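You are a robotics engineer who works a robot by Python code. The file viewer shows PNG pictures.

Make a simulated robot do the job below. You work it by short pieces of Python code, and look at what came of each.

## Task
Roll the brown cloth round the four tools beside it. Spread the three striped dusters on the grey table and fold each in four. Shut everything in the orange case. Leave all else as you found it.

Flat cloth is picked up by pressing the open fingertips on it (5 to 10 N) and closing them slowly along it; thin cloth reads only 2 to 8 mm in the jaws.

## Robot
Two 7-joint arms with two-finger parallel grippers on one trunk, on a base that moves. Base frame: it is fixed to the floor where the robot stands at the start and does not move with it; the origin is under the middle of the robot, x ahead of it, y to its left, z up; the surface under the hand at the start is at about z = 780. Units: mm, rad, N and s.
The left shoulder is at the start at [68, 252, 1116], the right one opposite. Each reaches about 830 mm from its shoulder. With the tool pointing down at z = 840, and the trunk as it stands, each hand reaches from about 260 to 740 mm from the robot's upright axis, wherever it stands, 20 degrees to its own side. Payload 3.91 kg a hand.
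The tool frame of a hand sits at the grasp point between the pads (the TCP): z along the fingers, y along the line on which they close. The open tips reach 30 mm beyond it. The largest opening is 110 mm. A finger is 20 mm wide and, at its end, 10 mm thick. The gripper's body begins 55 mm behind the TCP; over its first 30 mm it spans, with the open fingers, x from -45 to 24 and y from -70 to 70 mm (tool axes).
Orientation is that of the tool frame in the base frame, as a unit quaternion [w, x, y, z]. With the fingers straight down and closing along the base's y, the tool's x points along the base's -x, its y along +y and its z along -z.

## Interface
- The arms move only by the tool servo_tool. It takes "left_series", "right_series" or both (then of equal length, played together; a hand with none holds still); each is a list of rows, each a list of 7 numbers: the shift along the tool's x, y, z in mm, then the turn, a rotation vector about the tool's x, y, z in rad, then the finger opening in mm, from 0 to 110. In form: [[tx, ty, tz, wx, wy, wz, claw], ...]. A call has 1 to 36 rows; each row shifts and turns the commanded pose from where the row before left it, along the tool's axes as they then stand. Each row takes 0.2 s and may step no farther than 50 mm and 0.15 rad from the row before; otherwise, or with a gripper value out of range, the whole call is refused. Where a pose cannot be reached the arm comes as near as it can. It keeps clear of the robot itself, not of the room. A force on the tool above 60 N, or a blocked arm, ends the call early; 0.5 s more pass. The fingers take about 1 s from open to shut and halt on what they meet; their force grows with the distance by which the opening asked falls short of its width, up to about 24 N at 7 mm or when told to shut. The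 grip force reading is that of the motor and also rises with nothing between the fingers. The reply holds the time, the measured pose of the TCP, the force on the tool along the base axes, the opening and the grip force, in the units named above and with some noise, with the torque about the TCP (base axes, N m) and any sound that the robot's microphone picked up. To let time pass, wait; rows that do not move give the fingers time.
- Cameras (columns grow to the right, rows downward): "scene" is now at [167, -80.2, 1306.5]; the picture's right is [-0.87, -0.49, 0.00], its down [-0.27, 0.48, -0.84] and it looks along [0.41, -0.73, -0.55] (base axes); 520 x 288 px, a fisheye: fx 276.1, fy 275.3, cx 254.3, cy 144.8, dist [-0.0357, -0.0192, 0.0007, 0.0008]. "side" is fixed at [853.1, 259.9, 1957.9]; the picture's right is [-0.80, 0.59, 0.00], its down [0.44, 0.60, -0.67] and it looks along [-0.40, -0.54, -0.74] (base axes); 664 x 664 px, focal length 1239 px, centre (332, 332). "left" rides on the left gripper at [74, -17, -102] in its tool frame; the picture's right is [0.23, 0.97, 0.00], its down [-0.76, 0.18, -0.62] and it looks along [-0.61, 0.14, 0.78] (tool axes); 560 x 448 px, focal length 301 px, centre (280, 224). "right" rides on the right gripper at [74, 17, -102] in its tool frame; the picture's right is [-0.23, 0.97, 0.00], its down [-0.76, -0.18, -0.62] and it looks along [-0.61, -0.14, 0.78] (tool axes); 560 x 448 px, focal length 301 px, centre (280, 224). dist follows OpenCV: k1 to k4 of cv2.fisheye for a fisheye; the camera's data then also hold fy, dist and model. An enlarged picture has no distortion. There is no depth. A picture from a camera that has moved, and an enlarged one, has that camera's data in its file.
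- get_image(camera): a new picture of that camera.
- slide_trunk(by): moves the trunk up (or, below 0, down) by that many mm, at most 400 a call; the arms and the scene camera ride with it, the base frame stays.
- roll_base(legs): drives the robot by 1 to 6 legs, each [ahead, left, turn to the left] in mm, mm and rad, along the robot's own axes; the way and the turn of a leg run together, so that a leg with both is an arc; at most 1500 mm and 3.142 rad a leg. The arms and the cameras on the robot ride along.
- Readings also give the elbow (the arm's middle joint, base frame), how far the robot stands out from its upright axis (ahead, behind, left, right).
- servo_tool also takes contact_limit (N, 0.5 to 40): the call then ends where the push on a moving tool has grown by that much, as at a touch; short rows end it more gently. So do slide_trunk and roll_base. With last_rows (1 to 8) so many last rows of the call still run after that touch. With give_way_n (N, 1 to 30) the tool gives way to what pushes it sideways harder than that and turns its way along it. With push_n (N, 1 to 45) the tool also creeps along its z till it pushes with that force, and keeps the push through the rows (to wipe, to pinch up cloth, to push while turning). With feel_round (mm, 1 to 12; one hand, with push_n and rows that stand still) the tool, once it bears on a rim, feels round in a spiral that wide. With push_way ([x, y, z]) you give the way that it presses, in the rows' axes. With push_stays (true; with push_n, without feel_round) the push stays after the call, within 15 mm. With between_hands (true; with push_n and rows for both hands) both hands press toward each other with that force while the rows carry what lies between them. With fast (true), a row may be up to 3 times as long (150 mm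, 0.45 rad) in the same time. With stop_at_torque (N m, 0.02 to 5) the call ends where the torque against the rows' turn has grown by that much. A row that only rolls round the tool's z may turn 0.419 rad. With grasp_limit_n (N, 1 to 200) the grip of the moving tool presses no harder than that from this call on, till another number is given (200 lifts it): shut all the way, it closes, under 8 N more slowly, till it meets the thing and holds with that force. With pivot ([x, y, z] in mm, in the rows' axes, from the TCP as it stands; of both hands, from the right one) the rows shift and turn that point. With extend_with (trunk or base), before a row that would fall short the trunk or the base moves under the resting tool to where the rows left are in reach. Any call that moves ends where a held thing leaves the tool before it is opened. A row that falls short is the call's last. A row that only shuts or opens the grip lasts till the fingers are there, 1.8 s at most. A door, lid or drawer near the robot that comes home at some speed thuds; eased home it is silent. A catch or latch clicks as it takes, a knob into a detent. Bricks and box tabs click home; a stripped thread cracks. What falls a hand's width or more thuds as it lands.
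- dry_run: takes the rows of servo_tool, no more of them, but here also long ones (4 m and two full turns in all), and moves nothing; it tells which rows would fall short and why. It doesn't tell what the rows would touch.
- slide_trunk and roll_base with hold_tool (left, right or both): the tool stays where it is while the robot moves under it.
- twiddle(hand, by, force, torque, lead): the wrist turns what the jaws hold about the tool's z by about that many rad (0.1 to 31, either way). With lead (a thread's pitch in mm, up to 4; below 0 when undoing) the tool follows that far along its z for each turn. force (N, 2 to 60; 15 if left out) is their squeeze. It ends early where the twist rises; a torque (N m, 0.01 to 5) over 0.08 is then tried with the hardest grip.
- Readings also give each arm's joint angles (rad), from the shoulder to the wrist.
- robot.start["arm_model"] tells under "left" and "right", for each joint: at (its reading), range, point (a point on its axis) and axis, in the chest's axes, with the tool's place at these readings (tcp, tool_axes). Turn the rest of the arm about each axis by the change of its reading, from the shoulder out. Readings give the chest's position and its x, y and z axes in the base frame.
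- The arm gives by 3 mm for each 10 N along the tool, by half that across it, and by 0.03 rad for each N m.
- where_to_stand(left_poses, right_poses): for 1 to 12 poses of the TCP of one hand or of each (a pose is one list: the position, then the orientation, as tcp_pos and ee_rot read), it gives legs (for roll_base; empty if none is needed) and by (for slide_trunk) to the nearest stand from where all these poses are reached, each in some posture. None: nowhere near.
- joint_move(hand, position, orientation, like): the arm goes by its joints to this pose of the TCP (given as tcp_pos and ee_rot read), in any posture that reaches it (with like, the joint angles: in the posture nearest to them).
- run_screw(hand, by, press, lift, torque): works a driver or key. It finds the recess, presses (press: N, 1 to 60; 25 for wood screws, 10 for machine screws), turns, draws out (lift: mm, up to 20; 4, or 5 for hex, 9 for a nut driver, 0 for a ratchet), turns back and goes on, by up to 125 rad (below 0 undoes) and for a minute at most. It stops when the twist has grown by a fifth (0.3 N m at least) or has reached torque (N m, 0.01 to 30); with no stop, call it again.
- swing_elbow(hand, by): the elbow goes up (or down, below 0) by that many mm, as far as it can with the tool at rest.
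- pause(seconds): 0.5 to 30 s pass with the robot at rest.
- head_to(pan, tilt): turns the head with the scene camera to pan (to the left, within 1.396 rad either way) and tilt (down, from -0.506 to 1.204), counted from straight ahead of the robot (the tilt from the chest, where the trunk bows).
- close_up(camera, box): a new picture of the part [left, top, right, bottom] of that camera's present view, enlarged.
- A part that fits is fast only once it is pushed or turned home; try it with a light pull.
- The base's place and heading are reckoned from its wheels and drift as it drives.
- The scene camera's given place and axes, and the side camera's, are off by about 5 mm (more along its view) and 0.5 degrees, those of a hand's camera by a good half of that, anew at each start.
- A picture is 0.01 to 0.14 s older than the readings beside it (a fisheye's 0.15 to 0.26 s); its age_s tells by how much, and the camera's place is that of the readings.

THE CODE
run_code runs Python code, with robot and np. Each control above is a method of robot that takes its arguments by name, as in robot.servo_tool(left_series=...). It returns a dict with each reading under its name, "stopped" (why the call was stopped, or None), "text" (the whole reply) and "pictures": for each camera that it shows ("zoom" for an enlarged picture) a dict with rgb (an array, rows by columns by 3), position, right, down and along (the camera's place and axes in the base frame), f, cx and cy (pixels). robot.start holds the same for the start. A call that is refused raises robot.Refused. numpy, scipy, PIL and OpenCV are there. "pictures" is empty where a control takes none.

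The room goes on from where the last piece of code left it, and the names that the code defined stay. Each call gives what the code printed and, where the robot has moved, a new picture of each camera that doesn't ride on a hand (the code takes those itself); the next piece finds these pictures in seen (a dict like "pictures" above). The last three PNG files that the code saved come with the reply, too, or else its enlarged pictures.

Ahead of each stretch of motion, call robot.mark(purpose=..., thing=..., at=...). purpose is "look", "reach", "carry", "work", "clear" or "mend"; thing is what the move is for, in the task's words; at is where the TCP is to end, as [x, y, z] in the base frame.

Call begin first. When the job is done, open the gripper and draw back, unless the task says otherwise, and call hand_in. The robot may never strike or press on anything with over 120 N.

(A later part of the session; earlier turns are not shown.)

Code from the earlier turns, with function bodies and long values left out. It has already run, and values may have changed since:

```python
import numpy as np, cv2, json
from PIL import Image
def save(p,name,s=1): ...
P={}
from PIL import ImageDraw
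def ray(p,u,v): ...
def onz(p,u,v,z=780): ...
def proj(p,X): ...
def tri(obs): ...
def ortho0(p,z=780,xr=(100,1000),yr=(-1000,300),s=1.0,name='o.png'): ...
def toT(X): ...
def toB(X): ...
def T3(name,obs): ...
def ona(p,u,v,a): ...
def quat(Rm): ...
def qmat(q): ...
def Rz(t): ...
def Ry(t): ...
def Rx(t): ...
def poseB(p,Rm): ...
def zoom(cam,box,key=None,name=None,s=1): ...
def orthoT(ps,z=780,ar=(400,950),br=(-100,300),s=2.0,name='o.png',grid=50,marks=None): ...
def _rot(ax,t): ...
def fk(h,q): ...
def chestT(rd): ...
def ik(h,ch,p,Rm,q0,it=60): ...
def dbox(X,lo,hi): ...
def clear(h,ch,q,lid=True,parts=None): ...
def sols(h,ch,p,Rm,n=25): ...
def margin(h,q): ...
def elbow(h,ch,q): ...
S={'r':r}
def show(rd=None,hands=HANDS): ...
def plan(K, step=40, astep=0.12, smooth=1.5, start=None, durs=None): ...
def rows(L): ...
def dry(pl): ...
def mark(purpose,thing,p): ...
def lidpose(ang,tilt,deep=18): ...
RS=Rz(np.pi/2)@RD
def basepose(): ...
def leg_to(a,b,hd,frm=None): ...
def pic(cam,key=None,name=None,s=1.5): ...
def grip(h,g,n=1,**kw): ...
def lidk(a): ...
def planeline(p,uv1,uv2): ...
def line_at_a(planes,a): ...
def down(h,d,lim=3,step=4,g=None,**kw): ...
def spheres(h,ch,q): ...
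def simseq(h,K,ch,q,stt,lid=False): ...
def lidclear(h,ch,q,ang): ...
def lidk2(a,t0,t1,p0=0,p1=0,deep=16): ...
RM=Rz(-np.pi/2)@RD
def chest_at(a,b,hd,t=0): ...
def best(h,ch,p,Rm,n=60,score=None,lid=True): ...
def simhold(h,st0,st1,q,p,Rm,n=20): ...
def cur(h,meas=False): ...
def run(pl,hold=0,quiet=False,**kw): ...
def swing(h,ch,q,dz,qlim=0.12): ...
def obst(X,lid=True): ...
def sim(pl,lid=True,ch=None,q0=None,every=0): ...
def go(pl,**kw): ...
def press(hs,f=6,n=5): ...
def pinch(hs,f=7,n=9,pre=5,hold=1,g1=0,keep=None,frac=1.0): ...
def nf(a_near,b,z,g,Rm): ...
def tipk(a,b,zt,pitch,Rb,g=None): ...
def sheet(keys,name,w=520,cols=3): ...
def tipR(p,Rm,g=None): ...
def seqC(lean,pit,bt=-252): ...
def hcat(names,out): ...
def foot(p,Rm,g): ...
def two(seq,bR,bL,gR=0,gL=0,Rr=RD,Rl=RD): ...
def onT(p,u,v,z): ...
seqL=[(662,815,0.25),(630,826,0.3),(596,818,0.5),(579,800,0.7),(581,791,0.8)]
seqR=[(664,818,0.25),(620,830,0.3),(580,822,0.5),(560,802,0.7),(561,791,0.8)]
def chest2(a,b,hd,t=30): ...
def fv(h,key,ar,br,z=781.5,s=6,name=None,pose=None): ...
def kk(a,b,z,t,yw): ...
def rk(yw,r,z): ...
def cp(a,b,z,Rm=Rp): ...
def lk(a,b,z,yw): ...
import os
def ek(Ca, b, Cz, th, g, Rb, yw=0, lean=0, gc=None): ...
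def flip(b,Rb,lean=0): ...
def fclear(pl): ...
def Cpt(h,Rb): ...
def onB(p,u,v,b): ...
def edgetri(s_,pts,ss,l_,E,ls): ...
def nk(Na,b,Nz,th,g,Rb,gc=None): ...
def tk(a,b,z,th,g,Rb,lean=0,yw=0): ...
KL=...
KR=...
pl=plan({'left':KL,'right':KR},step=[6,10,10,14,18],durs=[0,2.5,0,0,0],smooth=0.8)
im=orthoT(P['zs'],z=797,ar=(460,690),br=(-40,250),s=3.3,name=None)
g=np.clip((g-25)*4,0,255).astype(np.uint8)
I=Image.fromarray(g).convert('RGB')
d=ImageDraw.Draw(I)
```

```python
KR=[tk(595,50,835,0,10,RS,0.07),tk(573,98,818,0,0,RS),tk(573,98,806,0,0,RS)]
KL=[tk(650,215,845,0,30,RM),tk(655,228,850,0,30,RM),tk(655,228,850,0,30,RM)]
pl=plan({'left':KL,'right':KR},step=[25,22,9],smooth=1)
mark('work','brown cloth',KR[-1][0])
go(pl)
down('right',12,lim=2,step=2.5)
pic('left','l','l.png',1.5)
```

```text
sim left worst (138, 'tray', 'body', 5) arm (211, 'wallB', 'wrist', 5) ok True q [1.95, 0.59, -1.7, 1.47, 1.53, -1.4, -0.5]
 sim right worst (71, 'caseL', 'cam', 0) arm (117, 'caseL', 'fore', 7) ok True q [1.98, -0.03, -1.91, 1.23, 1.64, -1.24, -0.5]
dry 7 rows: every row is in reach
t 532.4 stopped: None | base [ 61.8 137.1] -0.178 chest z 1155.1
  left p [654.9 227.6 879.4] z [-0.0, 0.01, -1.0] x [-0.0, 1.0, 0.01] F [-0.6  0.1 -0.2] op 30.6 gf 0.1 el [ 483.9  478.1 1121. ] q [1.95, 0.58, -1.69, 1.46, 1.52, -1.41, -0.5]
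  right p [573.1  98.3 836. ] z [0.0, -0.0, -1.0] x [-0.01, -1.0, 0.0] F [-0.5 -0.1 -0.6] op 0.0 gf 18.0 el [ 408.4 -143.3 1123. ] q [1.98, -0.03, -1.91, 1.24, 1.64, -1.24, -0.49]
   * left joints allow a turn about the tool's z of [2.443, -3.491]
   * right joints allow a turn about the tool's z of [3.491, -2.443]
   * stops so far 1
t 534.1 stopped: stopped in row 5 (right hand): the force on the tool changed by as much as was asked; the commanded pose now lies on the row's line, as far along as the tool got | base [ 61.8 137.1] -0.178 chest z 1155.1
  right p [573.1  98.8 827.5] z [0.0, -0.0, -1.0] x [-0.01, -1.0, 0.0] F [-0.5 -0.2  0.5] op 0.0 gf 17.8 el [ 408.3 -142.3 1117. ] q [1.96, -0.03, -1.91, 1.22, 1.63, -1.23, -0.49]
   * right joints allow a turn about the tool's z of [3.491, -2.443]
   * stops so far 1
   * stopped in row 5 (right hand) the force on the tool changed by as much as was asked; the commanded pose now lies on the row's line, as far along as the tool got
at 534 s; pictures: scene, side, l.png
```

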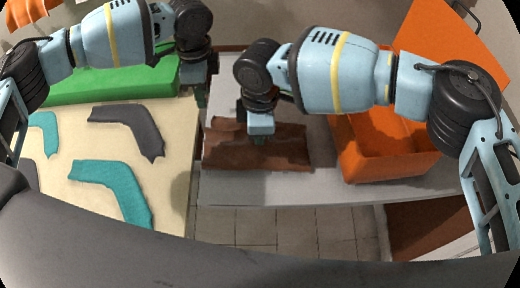

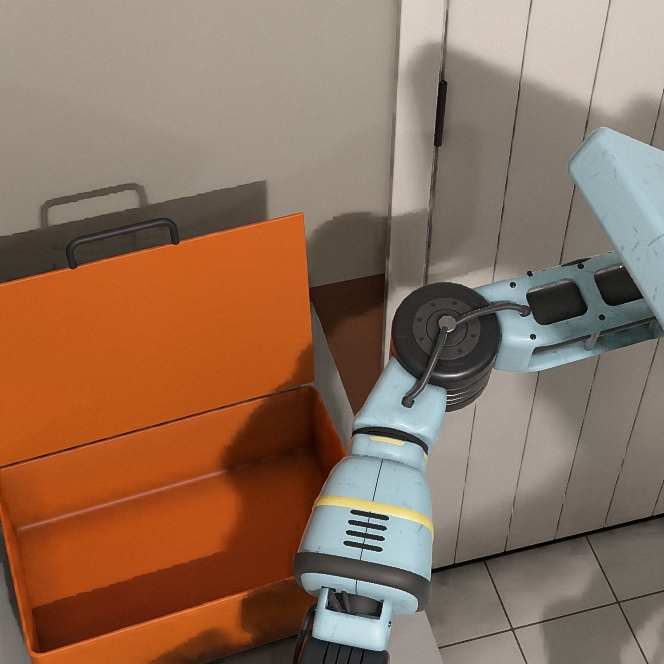

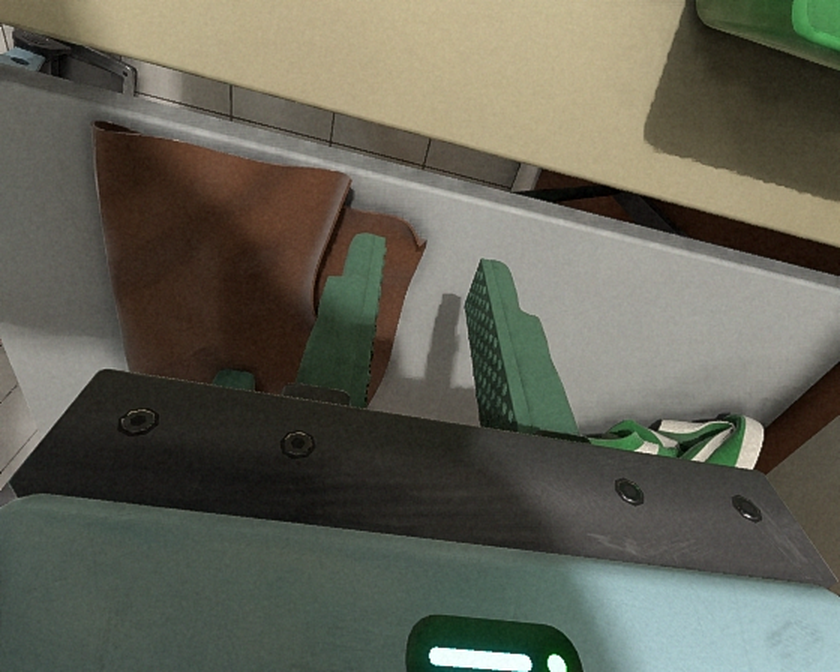

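```python
p0=cur('right')[0]
mark('work','brown cloth',p0+[-42,0,0])
run(plan({'right':[(p0+[-42,0,0],None,0)]},step=6,smooth=1),push_n=2.5)
pic('left','l','l.png',1.5);pic('right','r','r.png',1.5)
zoom('scene',[190,95,320,205],'zs')
orthoT(P['zs'],z=786,ar=(440,690),br=(-40,250),s=3.3,name='o.png',grid=20);
```

```text
t 536.1 stopped: None | base [ 61.8 137.1] -0.178 chest z 1155.2
  right p [531.7  98.6 825.4] z [0.0, 0.0, -1.0] x [-0.01, -1.0, 0.0] F [-0.5  0.1  1.6] op 0.0 gf 18.3 el [ 406.  -162.3 1121.8] q [1.98, 0.03, -1.92, 1.43, 1.58, -1.22, -0.34]
   * right joints allow a turn about the tool's z of [3.316, -2.618]
   * stops so far 1
at 536 s; pictures: scene, side, l.png, r.png, o.png
```

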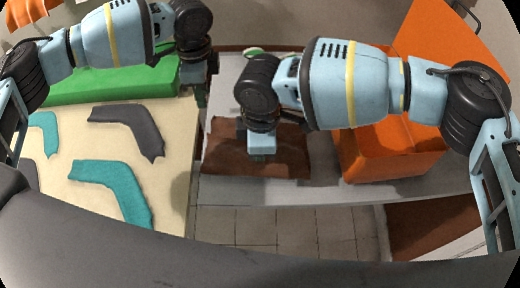

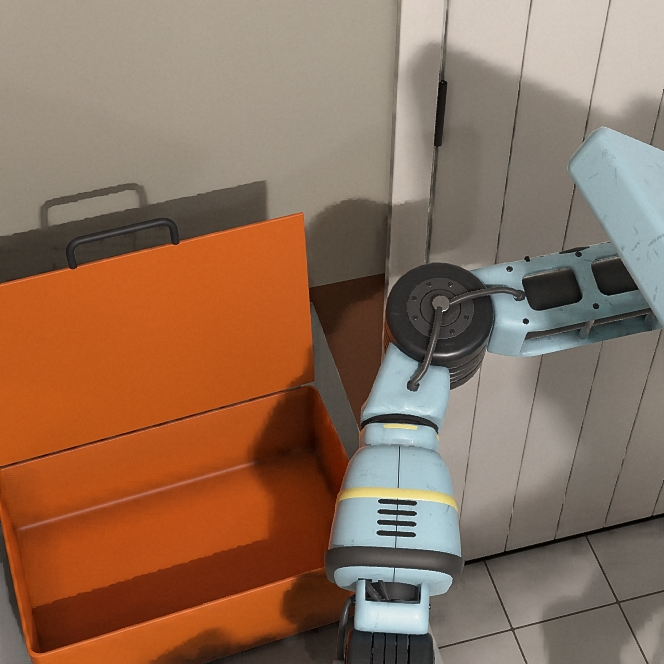

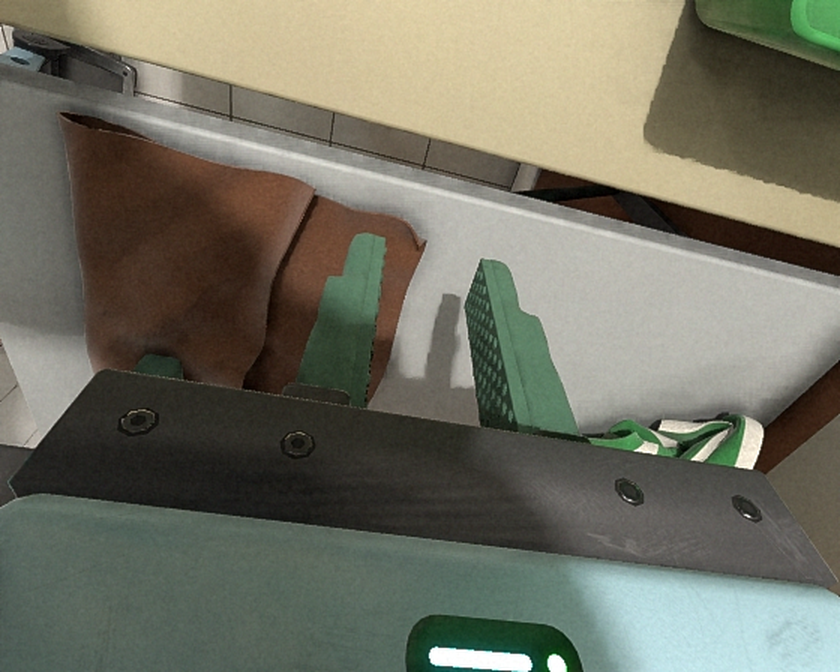

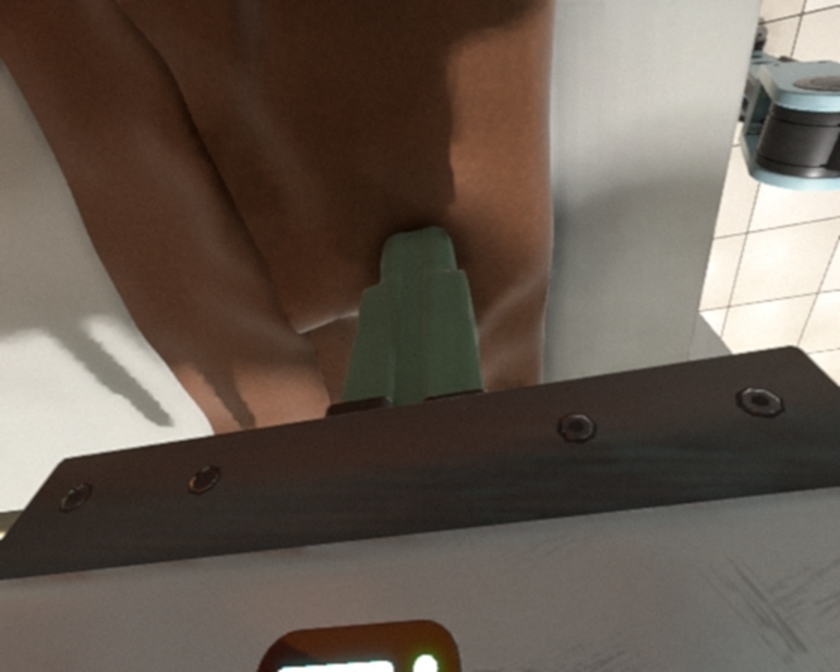

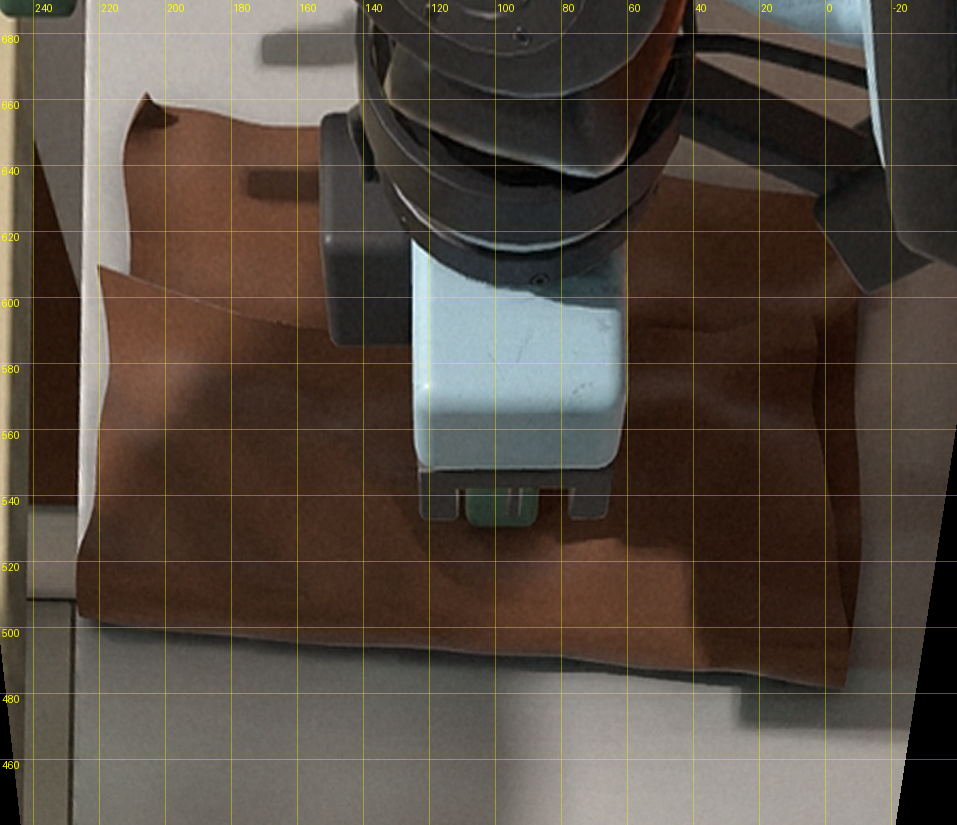

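```python
mark('work','brown cloth',(508,101,826))
run(plan({'right':[((533,99,838),None,0),((556,101,840),None,0),((557,101,829),None,0)]},step=[9,14,7],smooth=0.8),quiet=True)
down('right',5,lim=1.5,step=2.5)
p0=cur('right')[0]
run(plan({'right':[(p0+[-50,0,0],Rz(0.08)@RS,0)]},step=6.5,smooth=1),push_n=2.5)
pic('left','l','l.png',1.5);pic('right','r','r.png',1.5)
zoom('scene',[190,95,320,205],'zs')
orthoT(P['zs'],z=786,ar=(440,690),br=(-40,250),s=3.3,name='o.png',grid=20);
```

```text
t 538.6 stopped: stopped in row 2 (right hand): the force on the tool changed by as much as was asked; the commanded pose now lies on the row's line, as far along as the tool got | base [ 61.8 137.1] -0.178 chest z 1155.1
  right p [556.7 101.4 827.7] z [0.0, -0.0, -1.0] x [-0.01, -1.0, 0.0] F [-0.4 -0.   0.2] op 0.0 gf 17.4 el [ 406.9 -150.2 1116.2] q [1.96, -0.01, -1.89, 1.3, 1.59, -1.24, -0.43]
   * right joints allow a turn about the tool's z of [3.491, -2.443]
   * stops so far 1
   * stopped in row 2 (right hand) the force on the tool changed by as much as was asked; the commanded pose now lies on the row's line, as far along as the tool got
t 540.8 stopped: None | base [ 61.8 137.1] -0.178 chest z 1155.2
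  right p [505.6 101.1 825.4] z [-0.0, 0.0, -1.0] x [0.08, -1.0, -0.0] F [-0.6 -0.4  2.5] op 0.0 gf 18.3 el [ 404.7 -172.8 1119.1] q [1.97, 0.06, -1.91, 1.54, 1.53, -1.23, -0.34]
   * right joints allow a turn about the tool's z of [3.316, -2.618]
   * stops so far 1
at 541 s; pictures: scene, side, l.png, r.png, o.png
```

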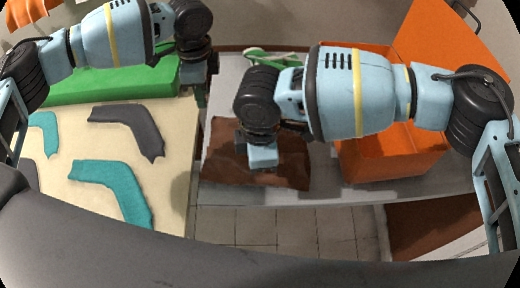

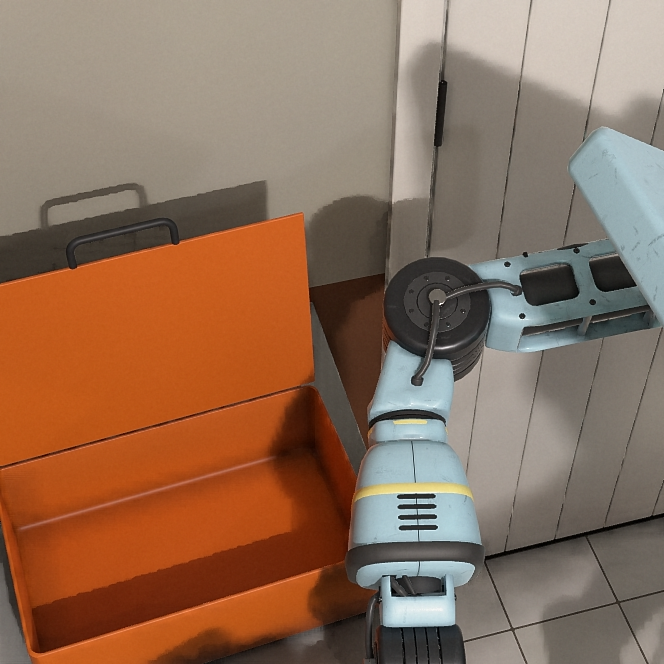

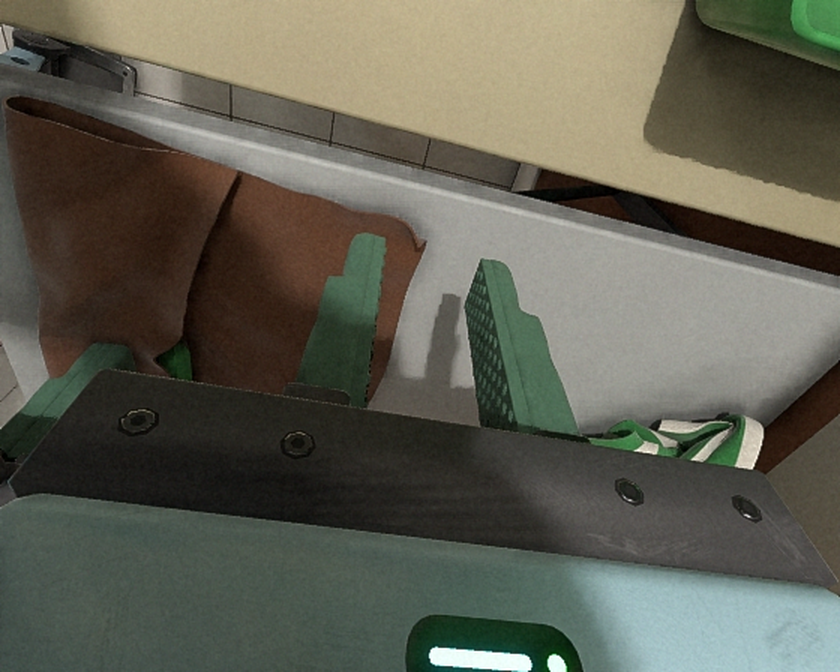

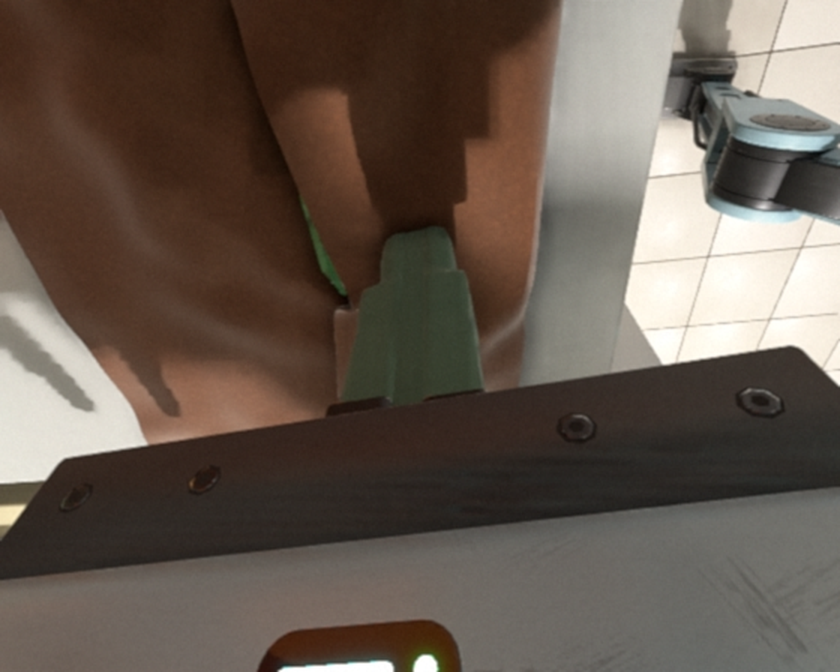

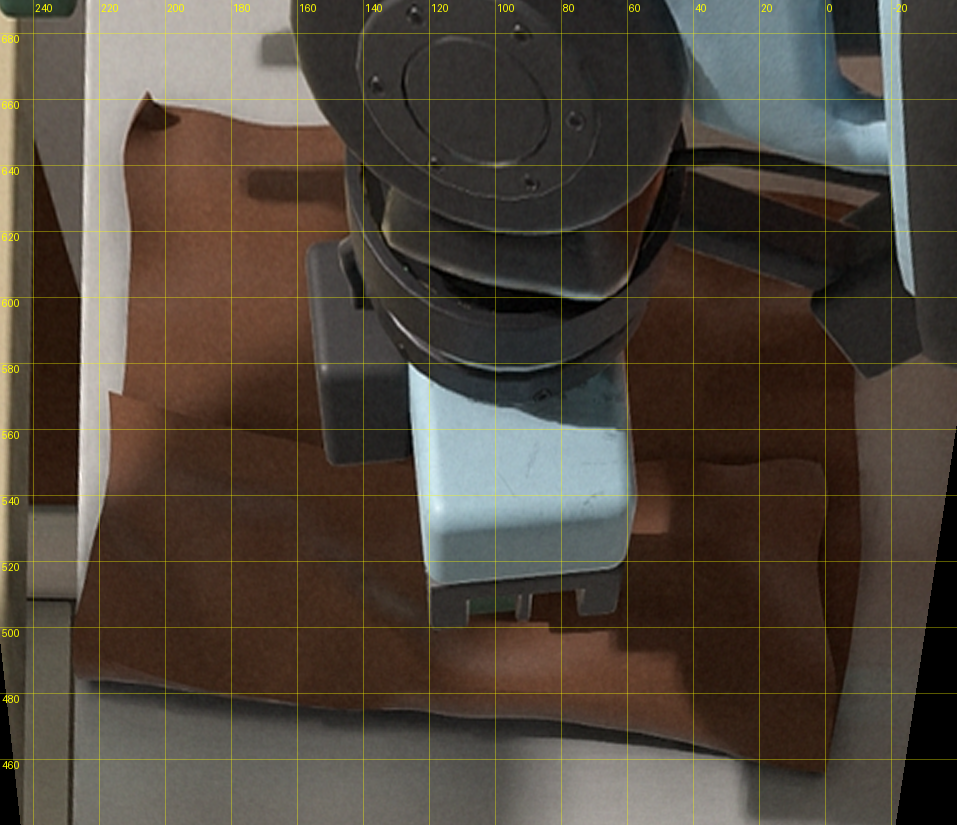

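```python
KR=[((508,100,842),None,8),tk(570,45,835,0,25,RS,0.07),tk(620,-2,818,0,40,RS,0.14)]
KL=[((655,226,876),None,30),tk(655,215,835,0,34,RM),tk(655,207,818,0,36,RM)]
pl=plan({'left':KL,'right':KR},step=[14,30,25],smooth=1.2)
mark('reach','brown cloth',KR[-1][0])
go(pl)
zoom('left',[200,80,400,240],'zl','zl.png',1.3);zoom('right',[150,70,370,246],'zr','zr.png',1.3);hcat(['zl.png','zr.png'],'z2.png')
fv('left','zl',(600,700),(160,250),z=783,s=6,name='o1.png');fv('right','zr',(570,670),(-50,40),z=783,s=6,name='o2.png');hcat(['o1.png','o2.png'],'o.png')
for f in ('o1.png','o2.png','zl.png','zr.png'):os.remove(f)
zoom('scene',[190,95,320,205],'zs','zs.png',1.7)
```

```text
sim left worst (122, 'table', 'body', 9) arm (206, 'table', 'wrist', 9) ok True q [1.9, 0.52, -1.71, 1.4, 1.5, -1.36, -0.49]
 sim right worst (47, 'caseL', 'cam', 9) arm (104, 'caseL', 'fore', 9) ok True q [2.0, 0.06, -1.91, 1.11, 1.61, -1.36, -0.69]
dry 9 rows: every row is in reach
t 543.3 stopped: None | base [ 61.8 137.1] -0.178 chest z 1155.4
  left p [654.6 207.2 848.3] z [0.01, -0.0, -1.0] x [-0.0, 1.0, -0.0] F [-0.5  0.2 -0.1] op 36.6 gf 0.0 el [ 486.9  458.9 1104. ] q [1.89, 0.52, -1.7, 1.41, 1.48, -1.36, -0.48]
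  right p [620.2   0.9 847.3] z [-0.0, -0.13, -0.99] x [-0.0, -0.99, 0.13] F [-0.5  0.  -0.5] op 40.7 gf 0.2 el [ 404.4 -174.8 1125.2] q [1.98, 0.07, -1.89, 1.11, 1.59, -1.37, -0.69]
   * left joints allow a turn about the tool's z of [2.443, -3.491]
   * right joints allow a turn about the tool's z of [3.665, -2.269]
   * stops so far 1
at 543 s; pictures: scene, side, z2.png, o.png, zs.png
```

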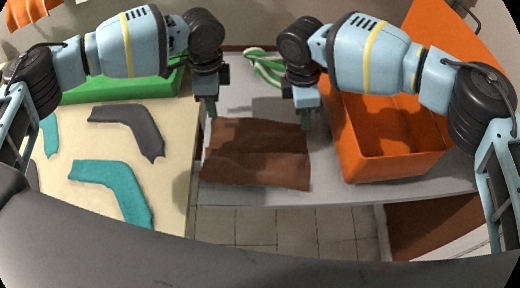

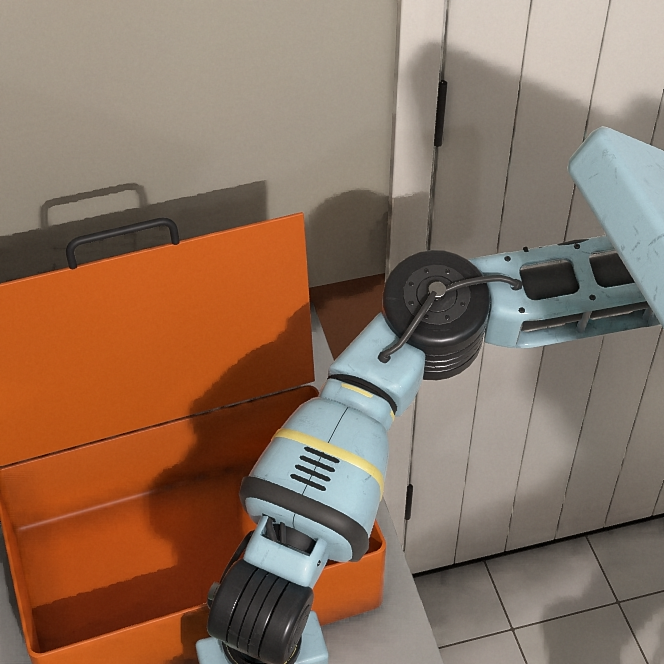

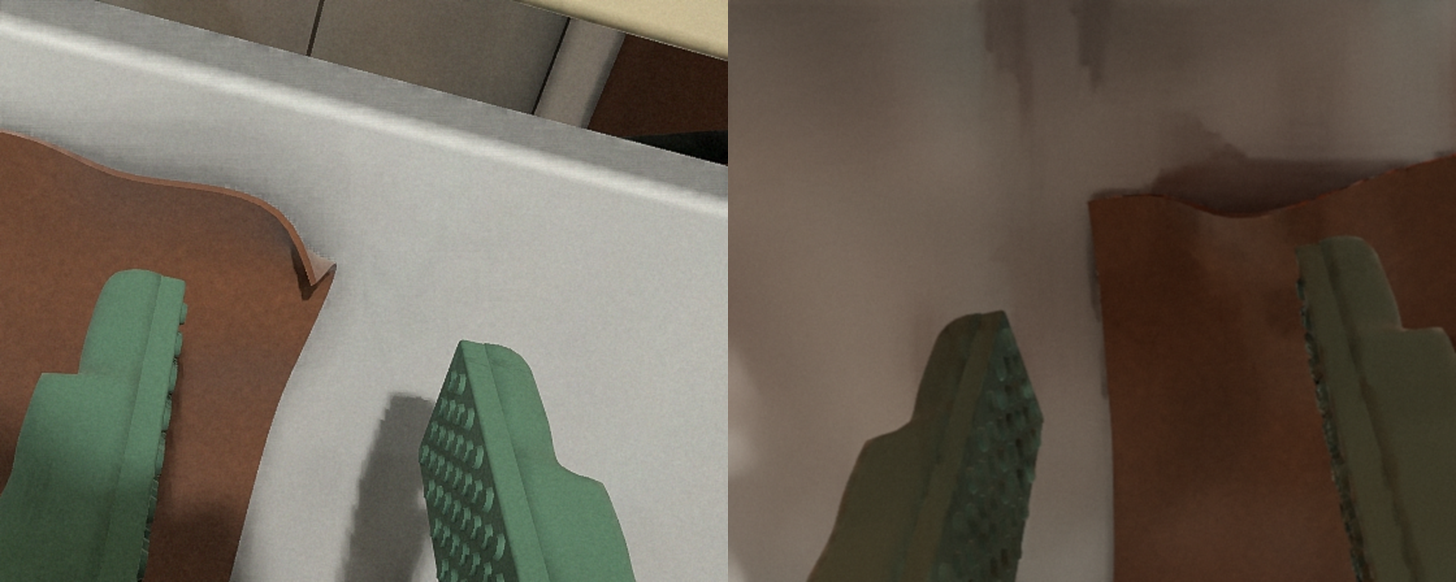

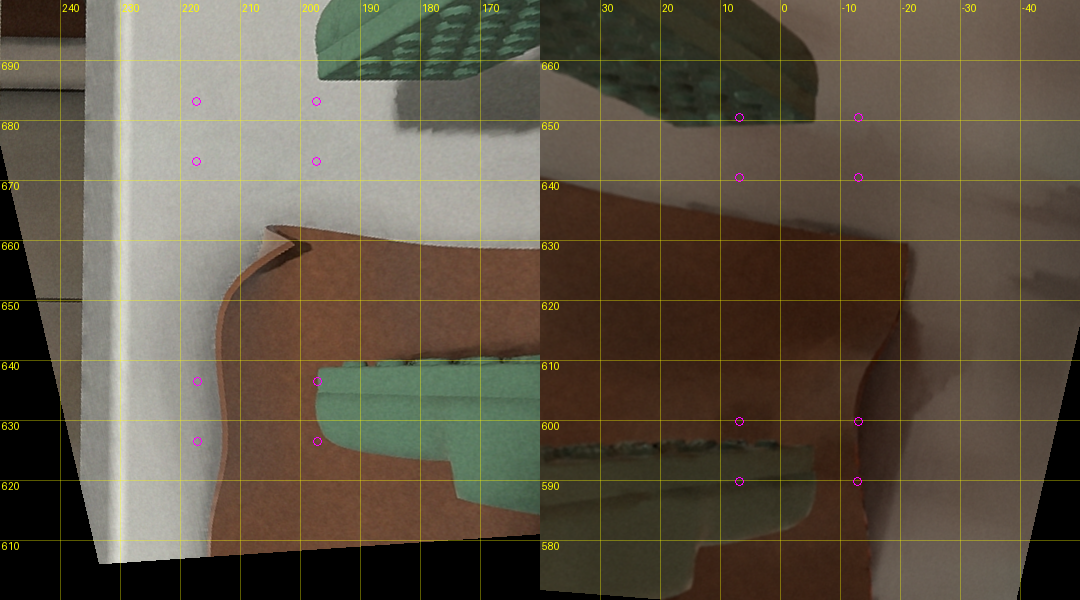

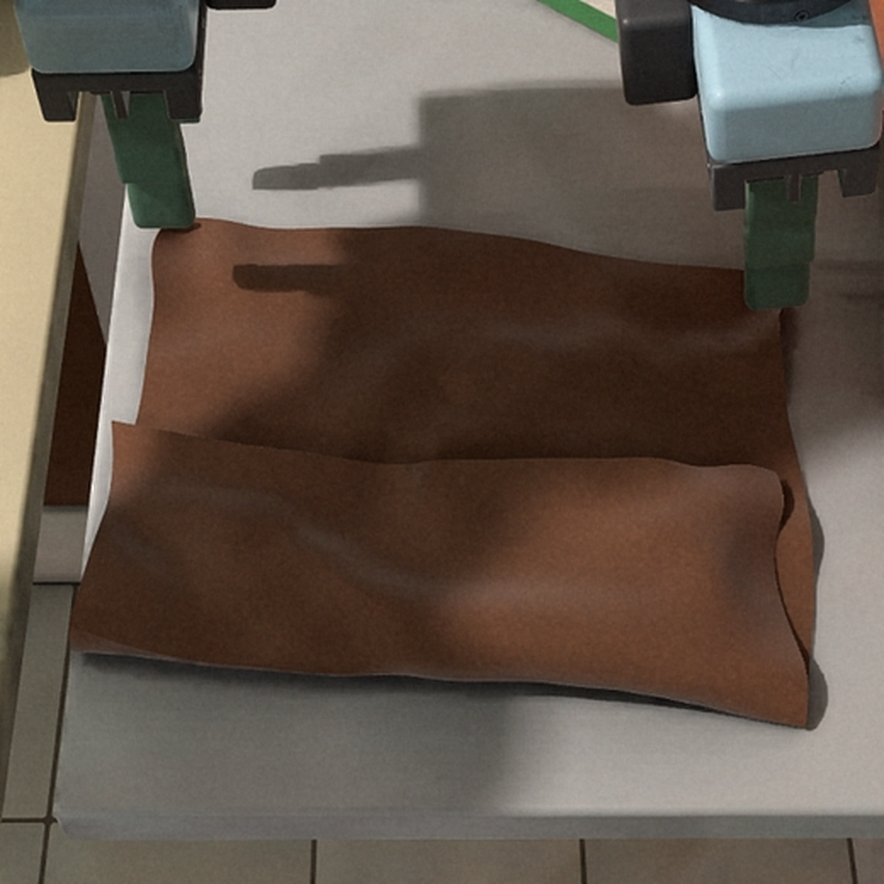

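```python
KR=[tk(604,-4,795,0,42,RS,0.12),tk(604,-4,784.5,0,42,RS,0.12)]
KL=[tk(655,205,795,0,32,RM),tk(655,205,783,0,32,RM)]
pl=plan({'left':KL,'right':KR},step=[14,7],smooth=1)
mark('reach','brown cloth',KR[-1][0])
go(pl)
pinch(['left','right'],f=6,n=7,pre=3,keep=(-1,0,0),frac=0.6)
zoom('left',[200,100,380,244],'zl','zl.png',1.3);zoom('right',[190,100,370,244],'zr','zr.png',1.3);hcat(['zl.png','zr.png'],'z2.png')
for f in ('zl.png','zr.png'):os.remove(f)
zoom('scene',[190,95,320,205],'zs','zs.png',1.7)
```

```text
sim left worst (87, 'table', 'body', 5) arm (171, 'table', 'wrist', 5) ok True q [1.84, 0.49, -1.72, 1.35, 1.46, -1.31, -0.5]
 sim right worst (13, 'caseL', 'cam', 5) arm (74, 'caseL', 'fore', 5) ok True q [1.94, 0.1, -1.92, 1.18, 1.55, -1.31, -0.65]
dry 5 rows: every row is in reach
t 544.6 stopped: None | base [ 61.8 137.1] -0.178 chest z 1155.3
  left p [655.  204.8 813.1] z [-0.01, -0.0, -1.0] x [0.01, 1.0, -0.0] F [-0.8  0.2 -0.2] op 33.6 gf 0.0 el [ 485.8  449.8 1083.9] q [1.83, 0.49, -1.71, 1.35, 1.46, -1.32, -0.52]
  right p [604.3   0.1 814.1] z [-0.0, -0.13, -0.99] x [-0.0, -0.99, 0.13] F [-0.4 -0.  -0.6] op 40.7 gf 0.0 el [ 401.9 -182.2 1111.1] q [1.95, 0.09, -1.93, 1.17, 1.57, -1.3, -0.65]
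   * left joints allow a turn about the tool's z of [2.443, -3.491]
   * right joints allow a turn about the tool's z of [3.665, -2.269]
   * stops so far 1
t 547.0 stopped: None | base [ 61.8 137.1] -0.178 chest z 1155.5
  left p [646.1 204.3 808.5] z [0.0, -0.01, -1.0] x [0.0, 1.0, -0.01] F [ 0.7 -0.8  5.6] op 1.8 gf 24.2 el [ 484.2  454.7 1081. ] q [1.82, 0.51, -1.71, 1.39, 1.44, -1.31, -0.48]
  right p [592.8  -0.1 810.1] z [0.01, -0.12, -0.99] x [-0.0, -0.99, 0.12] F [0.9 0.9 5.5] op 6.0 gf 3.3 el [ 400.1 -191.2 1110. ] q [1.94, 0.12, -1.94, 1.24, 1.54, -1.29, -0.6]
   * left joints allow a turn about the tool's z of [2.443, -3.491]
   * right joints allow a turn about the tool's z of [3.665, -2.269]
   * stops so far 1
at 547 s; pictures: scene, side, z2.png, zs.png
```

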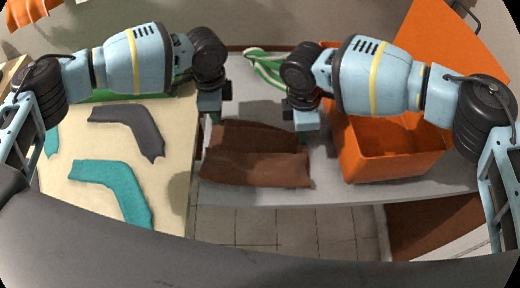

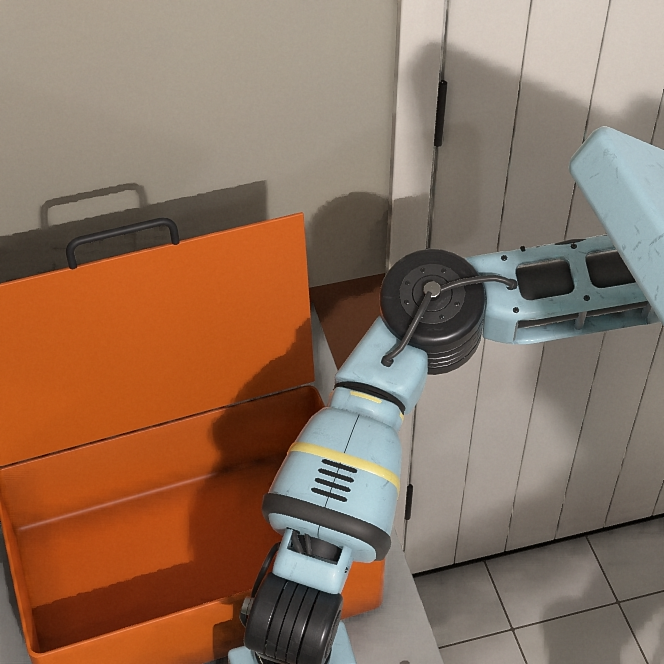

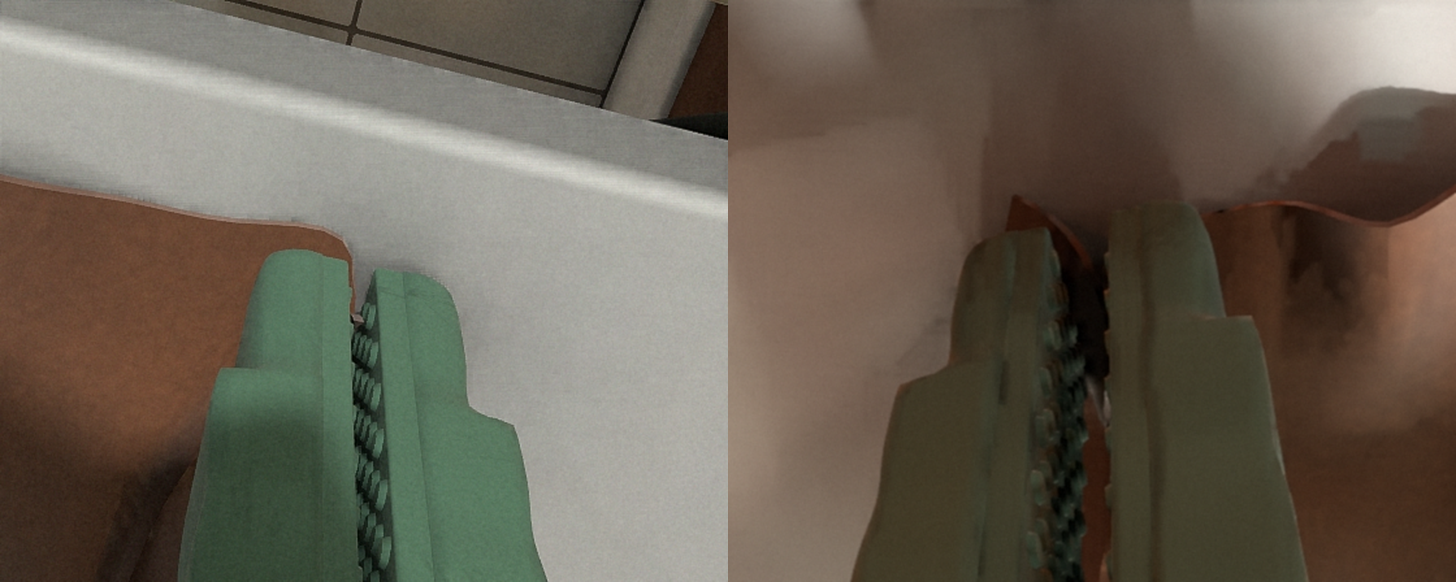

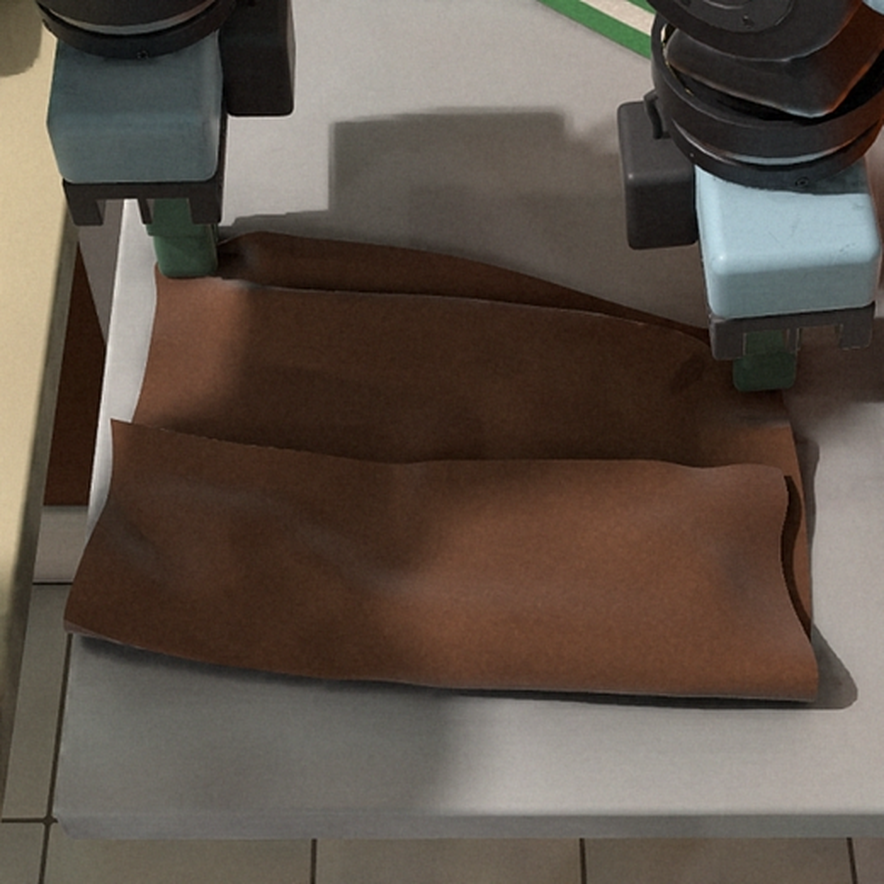

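```python
run(plan({'right':[(cur('right')[0]+[0,0,2],None,0)],'left':[(cur('left')[0]+[0,0,2],None,0)]},step=3,smooth=0),quiet=True)
grip('right',0)
assert 1<S['r']['right_opening']<5 and S['r']['right_grip_force']>6
seqR=[(586,805,0.1),(566,828,0.38),(540,832,0.68),(520,820,0.92),(513,813,1.0)]
seqL=[(634,815,0.1),(600,846,0.38),(552,850,0.68),(508,830,0.92),(486,811,1.0)]
KR=[tk(a,-4+8*i/4,z,t,0,RS,0.12) for i,(a,z,t) in enumerate(seqR)]
KL=[tk(a,205+7*i/4,z,t,0,RM) for i,(a,z,t) in enumerate(seqL)]
pl=plan({'left':KL,'right':KR},step=18,astep=0.12)
mark('work','brown cloth',KR[-1][0])
go(pl)
pic('left','l','l.png',1.5);pic('right','r','r.png',1.5)
zoom('scene',[190,105,320,215],'zs','zs.png',1.7)
```

```text
t 547.7 stopped: None | base [ 61.7 137. ] -0.178 chest z 1155.4
  right p [592.5  -0.3 810.2] z [0.01, -0.12, -0.99] x [-0.0, -0.99, 0.12] F [0.6 1.1 3.1] op 5.5 gf 3.2 el [ 400.2 -191.3 1111.1] q [1.94, 0.12, -1.94, 1.24, 1.54, -1.29, -0.6]
   * left_mean force [-0.01, -0.84, 3.51]
   * right_mean force [0.88, 0.79, 3.3]
   * right joints allow a turn about the tool's z of [3.665, -2.269]
   * stops so far 1
Traceback (most recent call last):
  File "code235", line 4, in <module>
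    assert 1<S['r']['right_opening']<5 and S['r']['right_grip_force']>6
           ^^^^^^^^^^^^^^^^^^^^^^^^^^^^^^^^^^^^^^^^^^^^^^^^^^^^^^^^^^^^
AssertionError
at 548 s; pictures: scene, side
```

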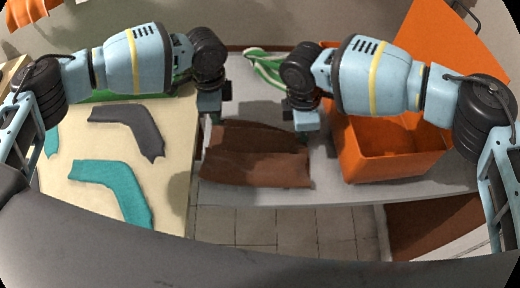

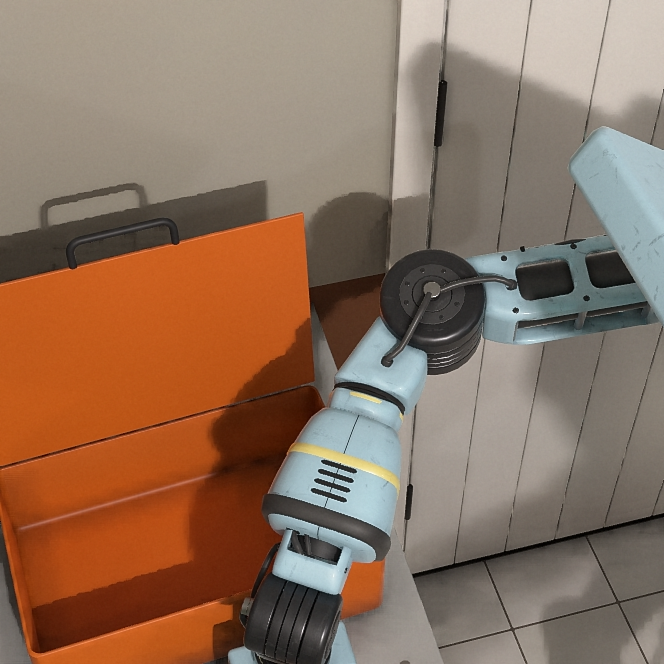

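```python
mark('work','brown cloth',cur('right')[0]+[-1,0,8])
run(plan({'right':[(cur('right')[0]+[-1,0,8],None,0)],'left':[(cur('left')[0]+[-2,0,9],None,0)]},step=5,smooth=0),hold=1)
zoom('right',[190,100,370,244],'zr','zr.png',1.3)
```

```text
t 548.4 stopped: None | base [ 61.7 137. ] -0.178 chest z 1155.4
  right p [590.9  -1.3 817.1] z [0.01, -0.12, -0.99] x [-0.0, -0.99, 0.12] F [-0.4  0.6 -0.4] op 2.5 gf 24.0 el [ 400.2 -194.6 1115. ] q [1.96, 0.13, -1.93, 1.26, 1.54, -1.3, -0.59]
  left p [643.1 205.1 816.5] z [-0.0, -0.0, -1.0] x [-0.0, 1.0, -0.0] F [-0.8 -0.4  0. ] op 1.8 gf 24.2 el [ 484.   457.8 1084.9] q [1.83, 0.52, -1.7, 1.42, 1.44, -1.32, -0.47]
   * left joints allow a turn about the tool's z of [2.443, -3.491]
   * right joints allow a turn about the tool's z of [3.491, -2.269]
   * stops so far 1
at 548 s; pictures: scene, side, zr.png
```

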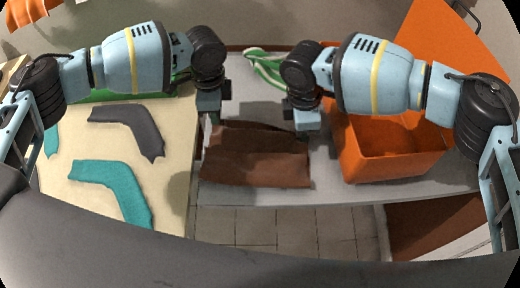

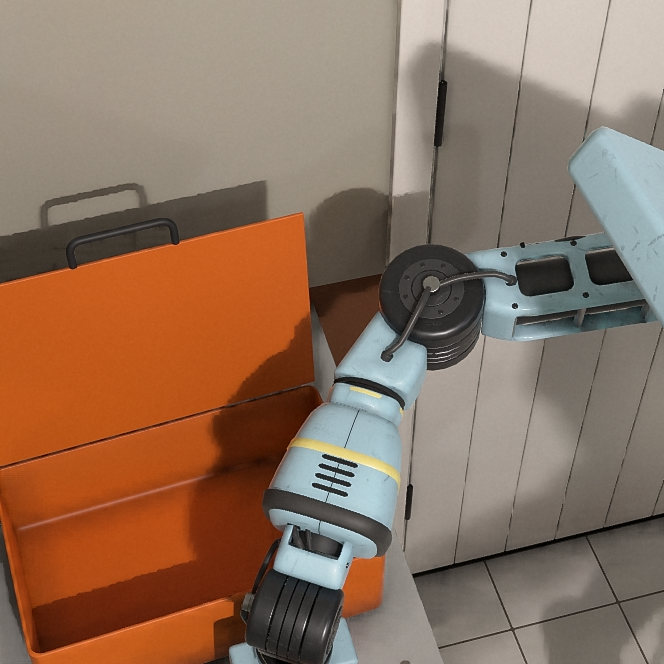

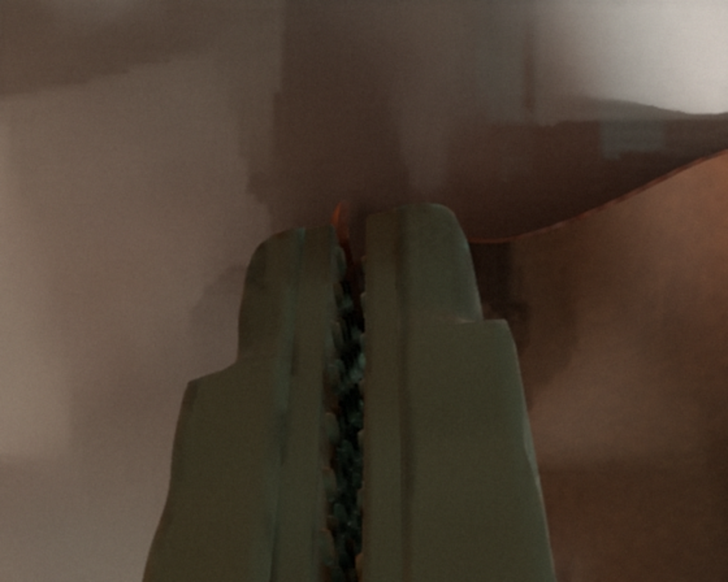

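```python
seqR=[(585,805,0.1),(566,828,0.38),(540,832,0.68),(520,820,0.92),(513,813,1.0)]
seqL=[(632,815,0.1),(600,846,0.38),(552,850,0.68),(508,830,0.92),(486,811,1.0)]
KR=[tk(a,-4+8*i/4,z,t,0,RS,0.12) for i,(a,z,t) in enumerate(seqR)]
KL=[tk(a,205+7*i/4,z,t,0,RM) for i,(a,z,t) in enumerate(seqL)]
pl=plan({'left':KL,'right':KR},step=18,astep=0.12)
mark('work','brown cloth',KR[-1][0])
go(pl)
pic('left','l','l.png',1.5);pic('right','r','r.png',1.5)
zoom('scene',[190,105,320,215],'zs','zs.png',1.7)
```

```text
sim left worst (35, 'cream', 'body', 14) arm (105, 'cream', 'wrist', 14) ok True q [1.69, 0.47, -2.17, 2.35, 0.03, -1.96, 0.64]
 sim right worst (16, 'caseL', 'cam', 0) arm (74, 'lid', 'elbow', 8) ok True q [1.95, 0.18, -2.27, 2.12, 0.24, -1.63, 0.64]
dry 14 rows: every row is in reach
t 551.7 stopped: None | base [ 61.8 137.1] -0.178 chest z 1155.2
  left p [460.7 212.5 827.2] z [0.84, -0.0, -0.54] x [0.0, 1.0, 0.0] F [ 1.4  0.9 -0.2] op 1.8 gf 23.4 el [ 470.   452.1 1029. ] q [1.68, 0.48, -2.16, 2.36, 0.03, -1.96, 0.63]
  right p [487.8   7.7 828.9] z [0.83, -0.11, -0.54] x [-0.09, -0.99, 0.06] F [-0.5  0.8 -0.5] op 2.5 gf 24.6 el [ 391.2 -221.5 1099.9] q [1.94, 0.2, -2.26, 2.12, 0.23, -1.63, 0.62]
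   * left joints allow a turn about the tool's z of [4.189, -3.84]
   * right joints allow a turn about the tool's z of [4.014, -4.014]
   * stops so far 1
at 552 s; pictures: scene, side, l.png, r.png, zs.png
```

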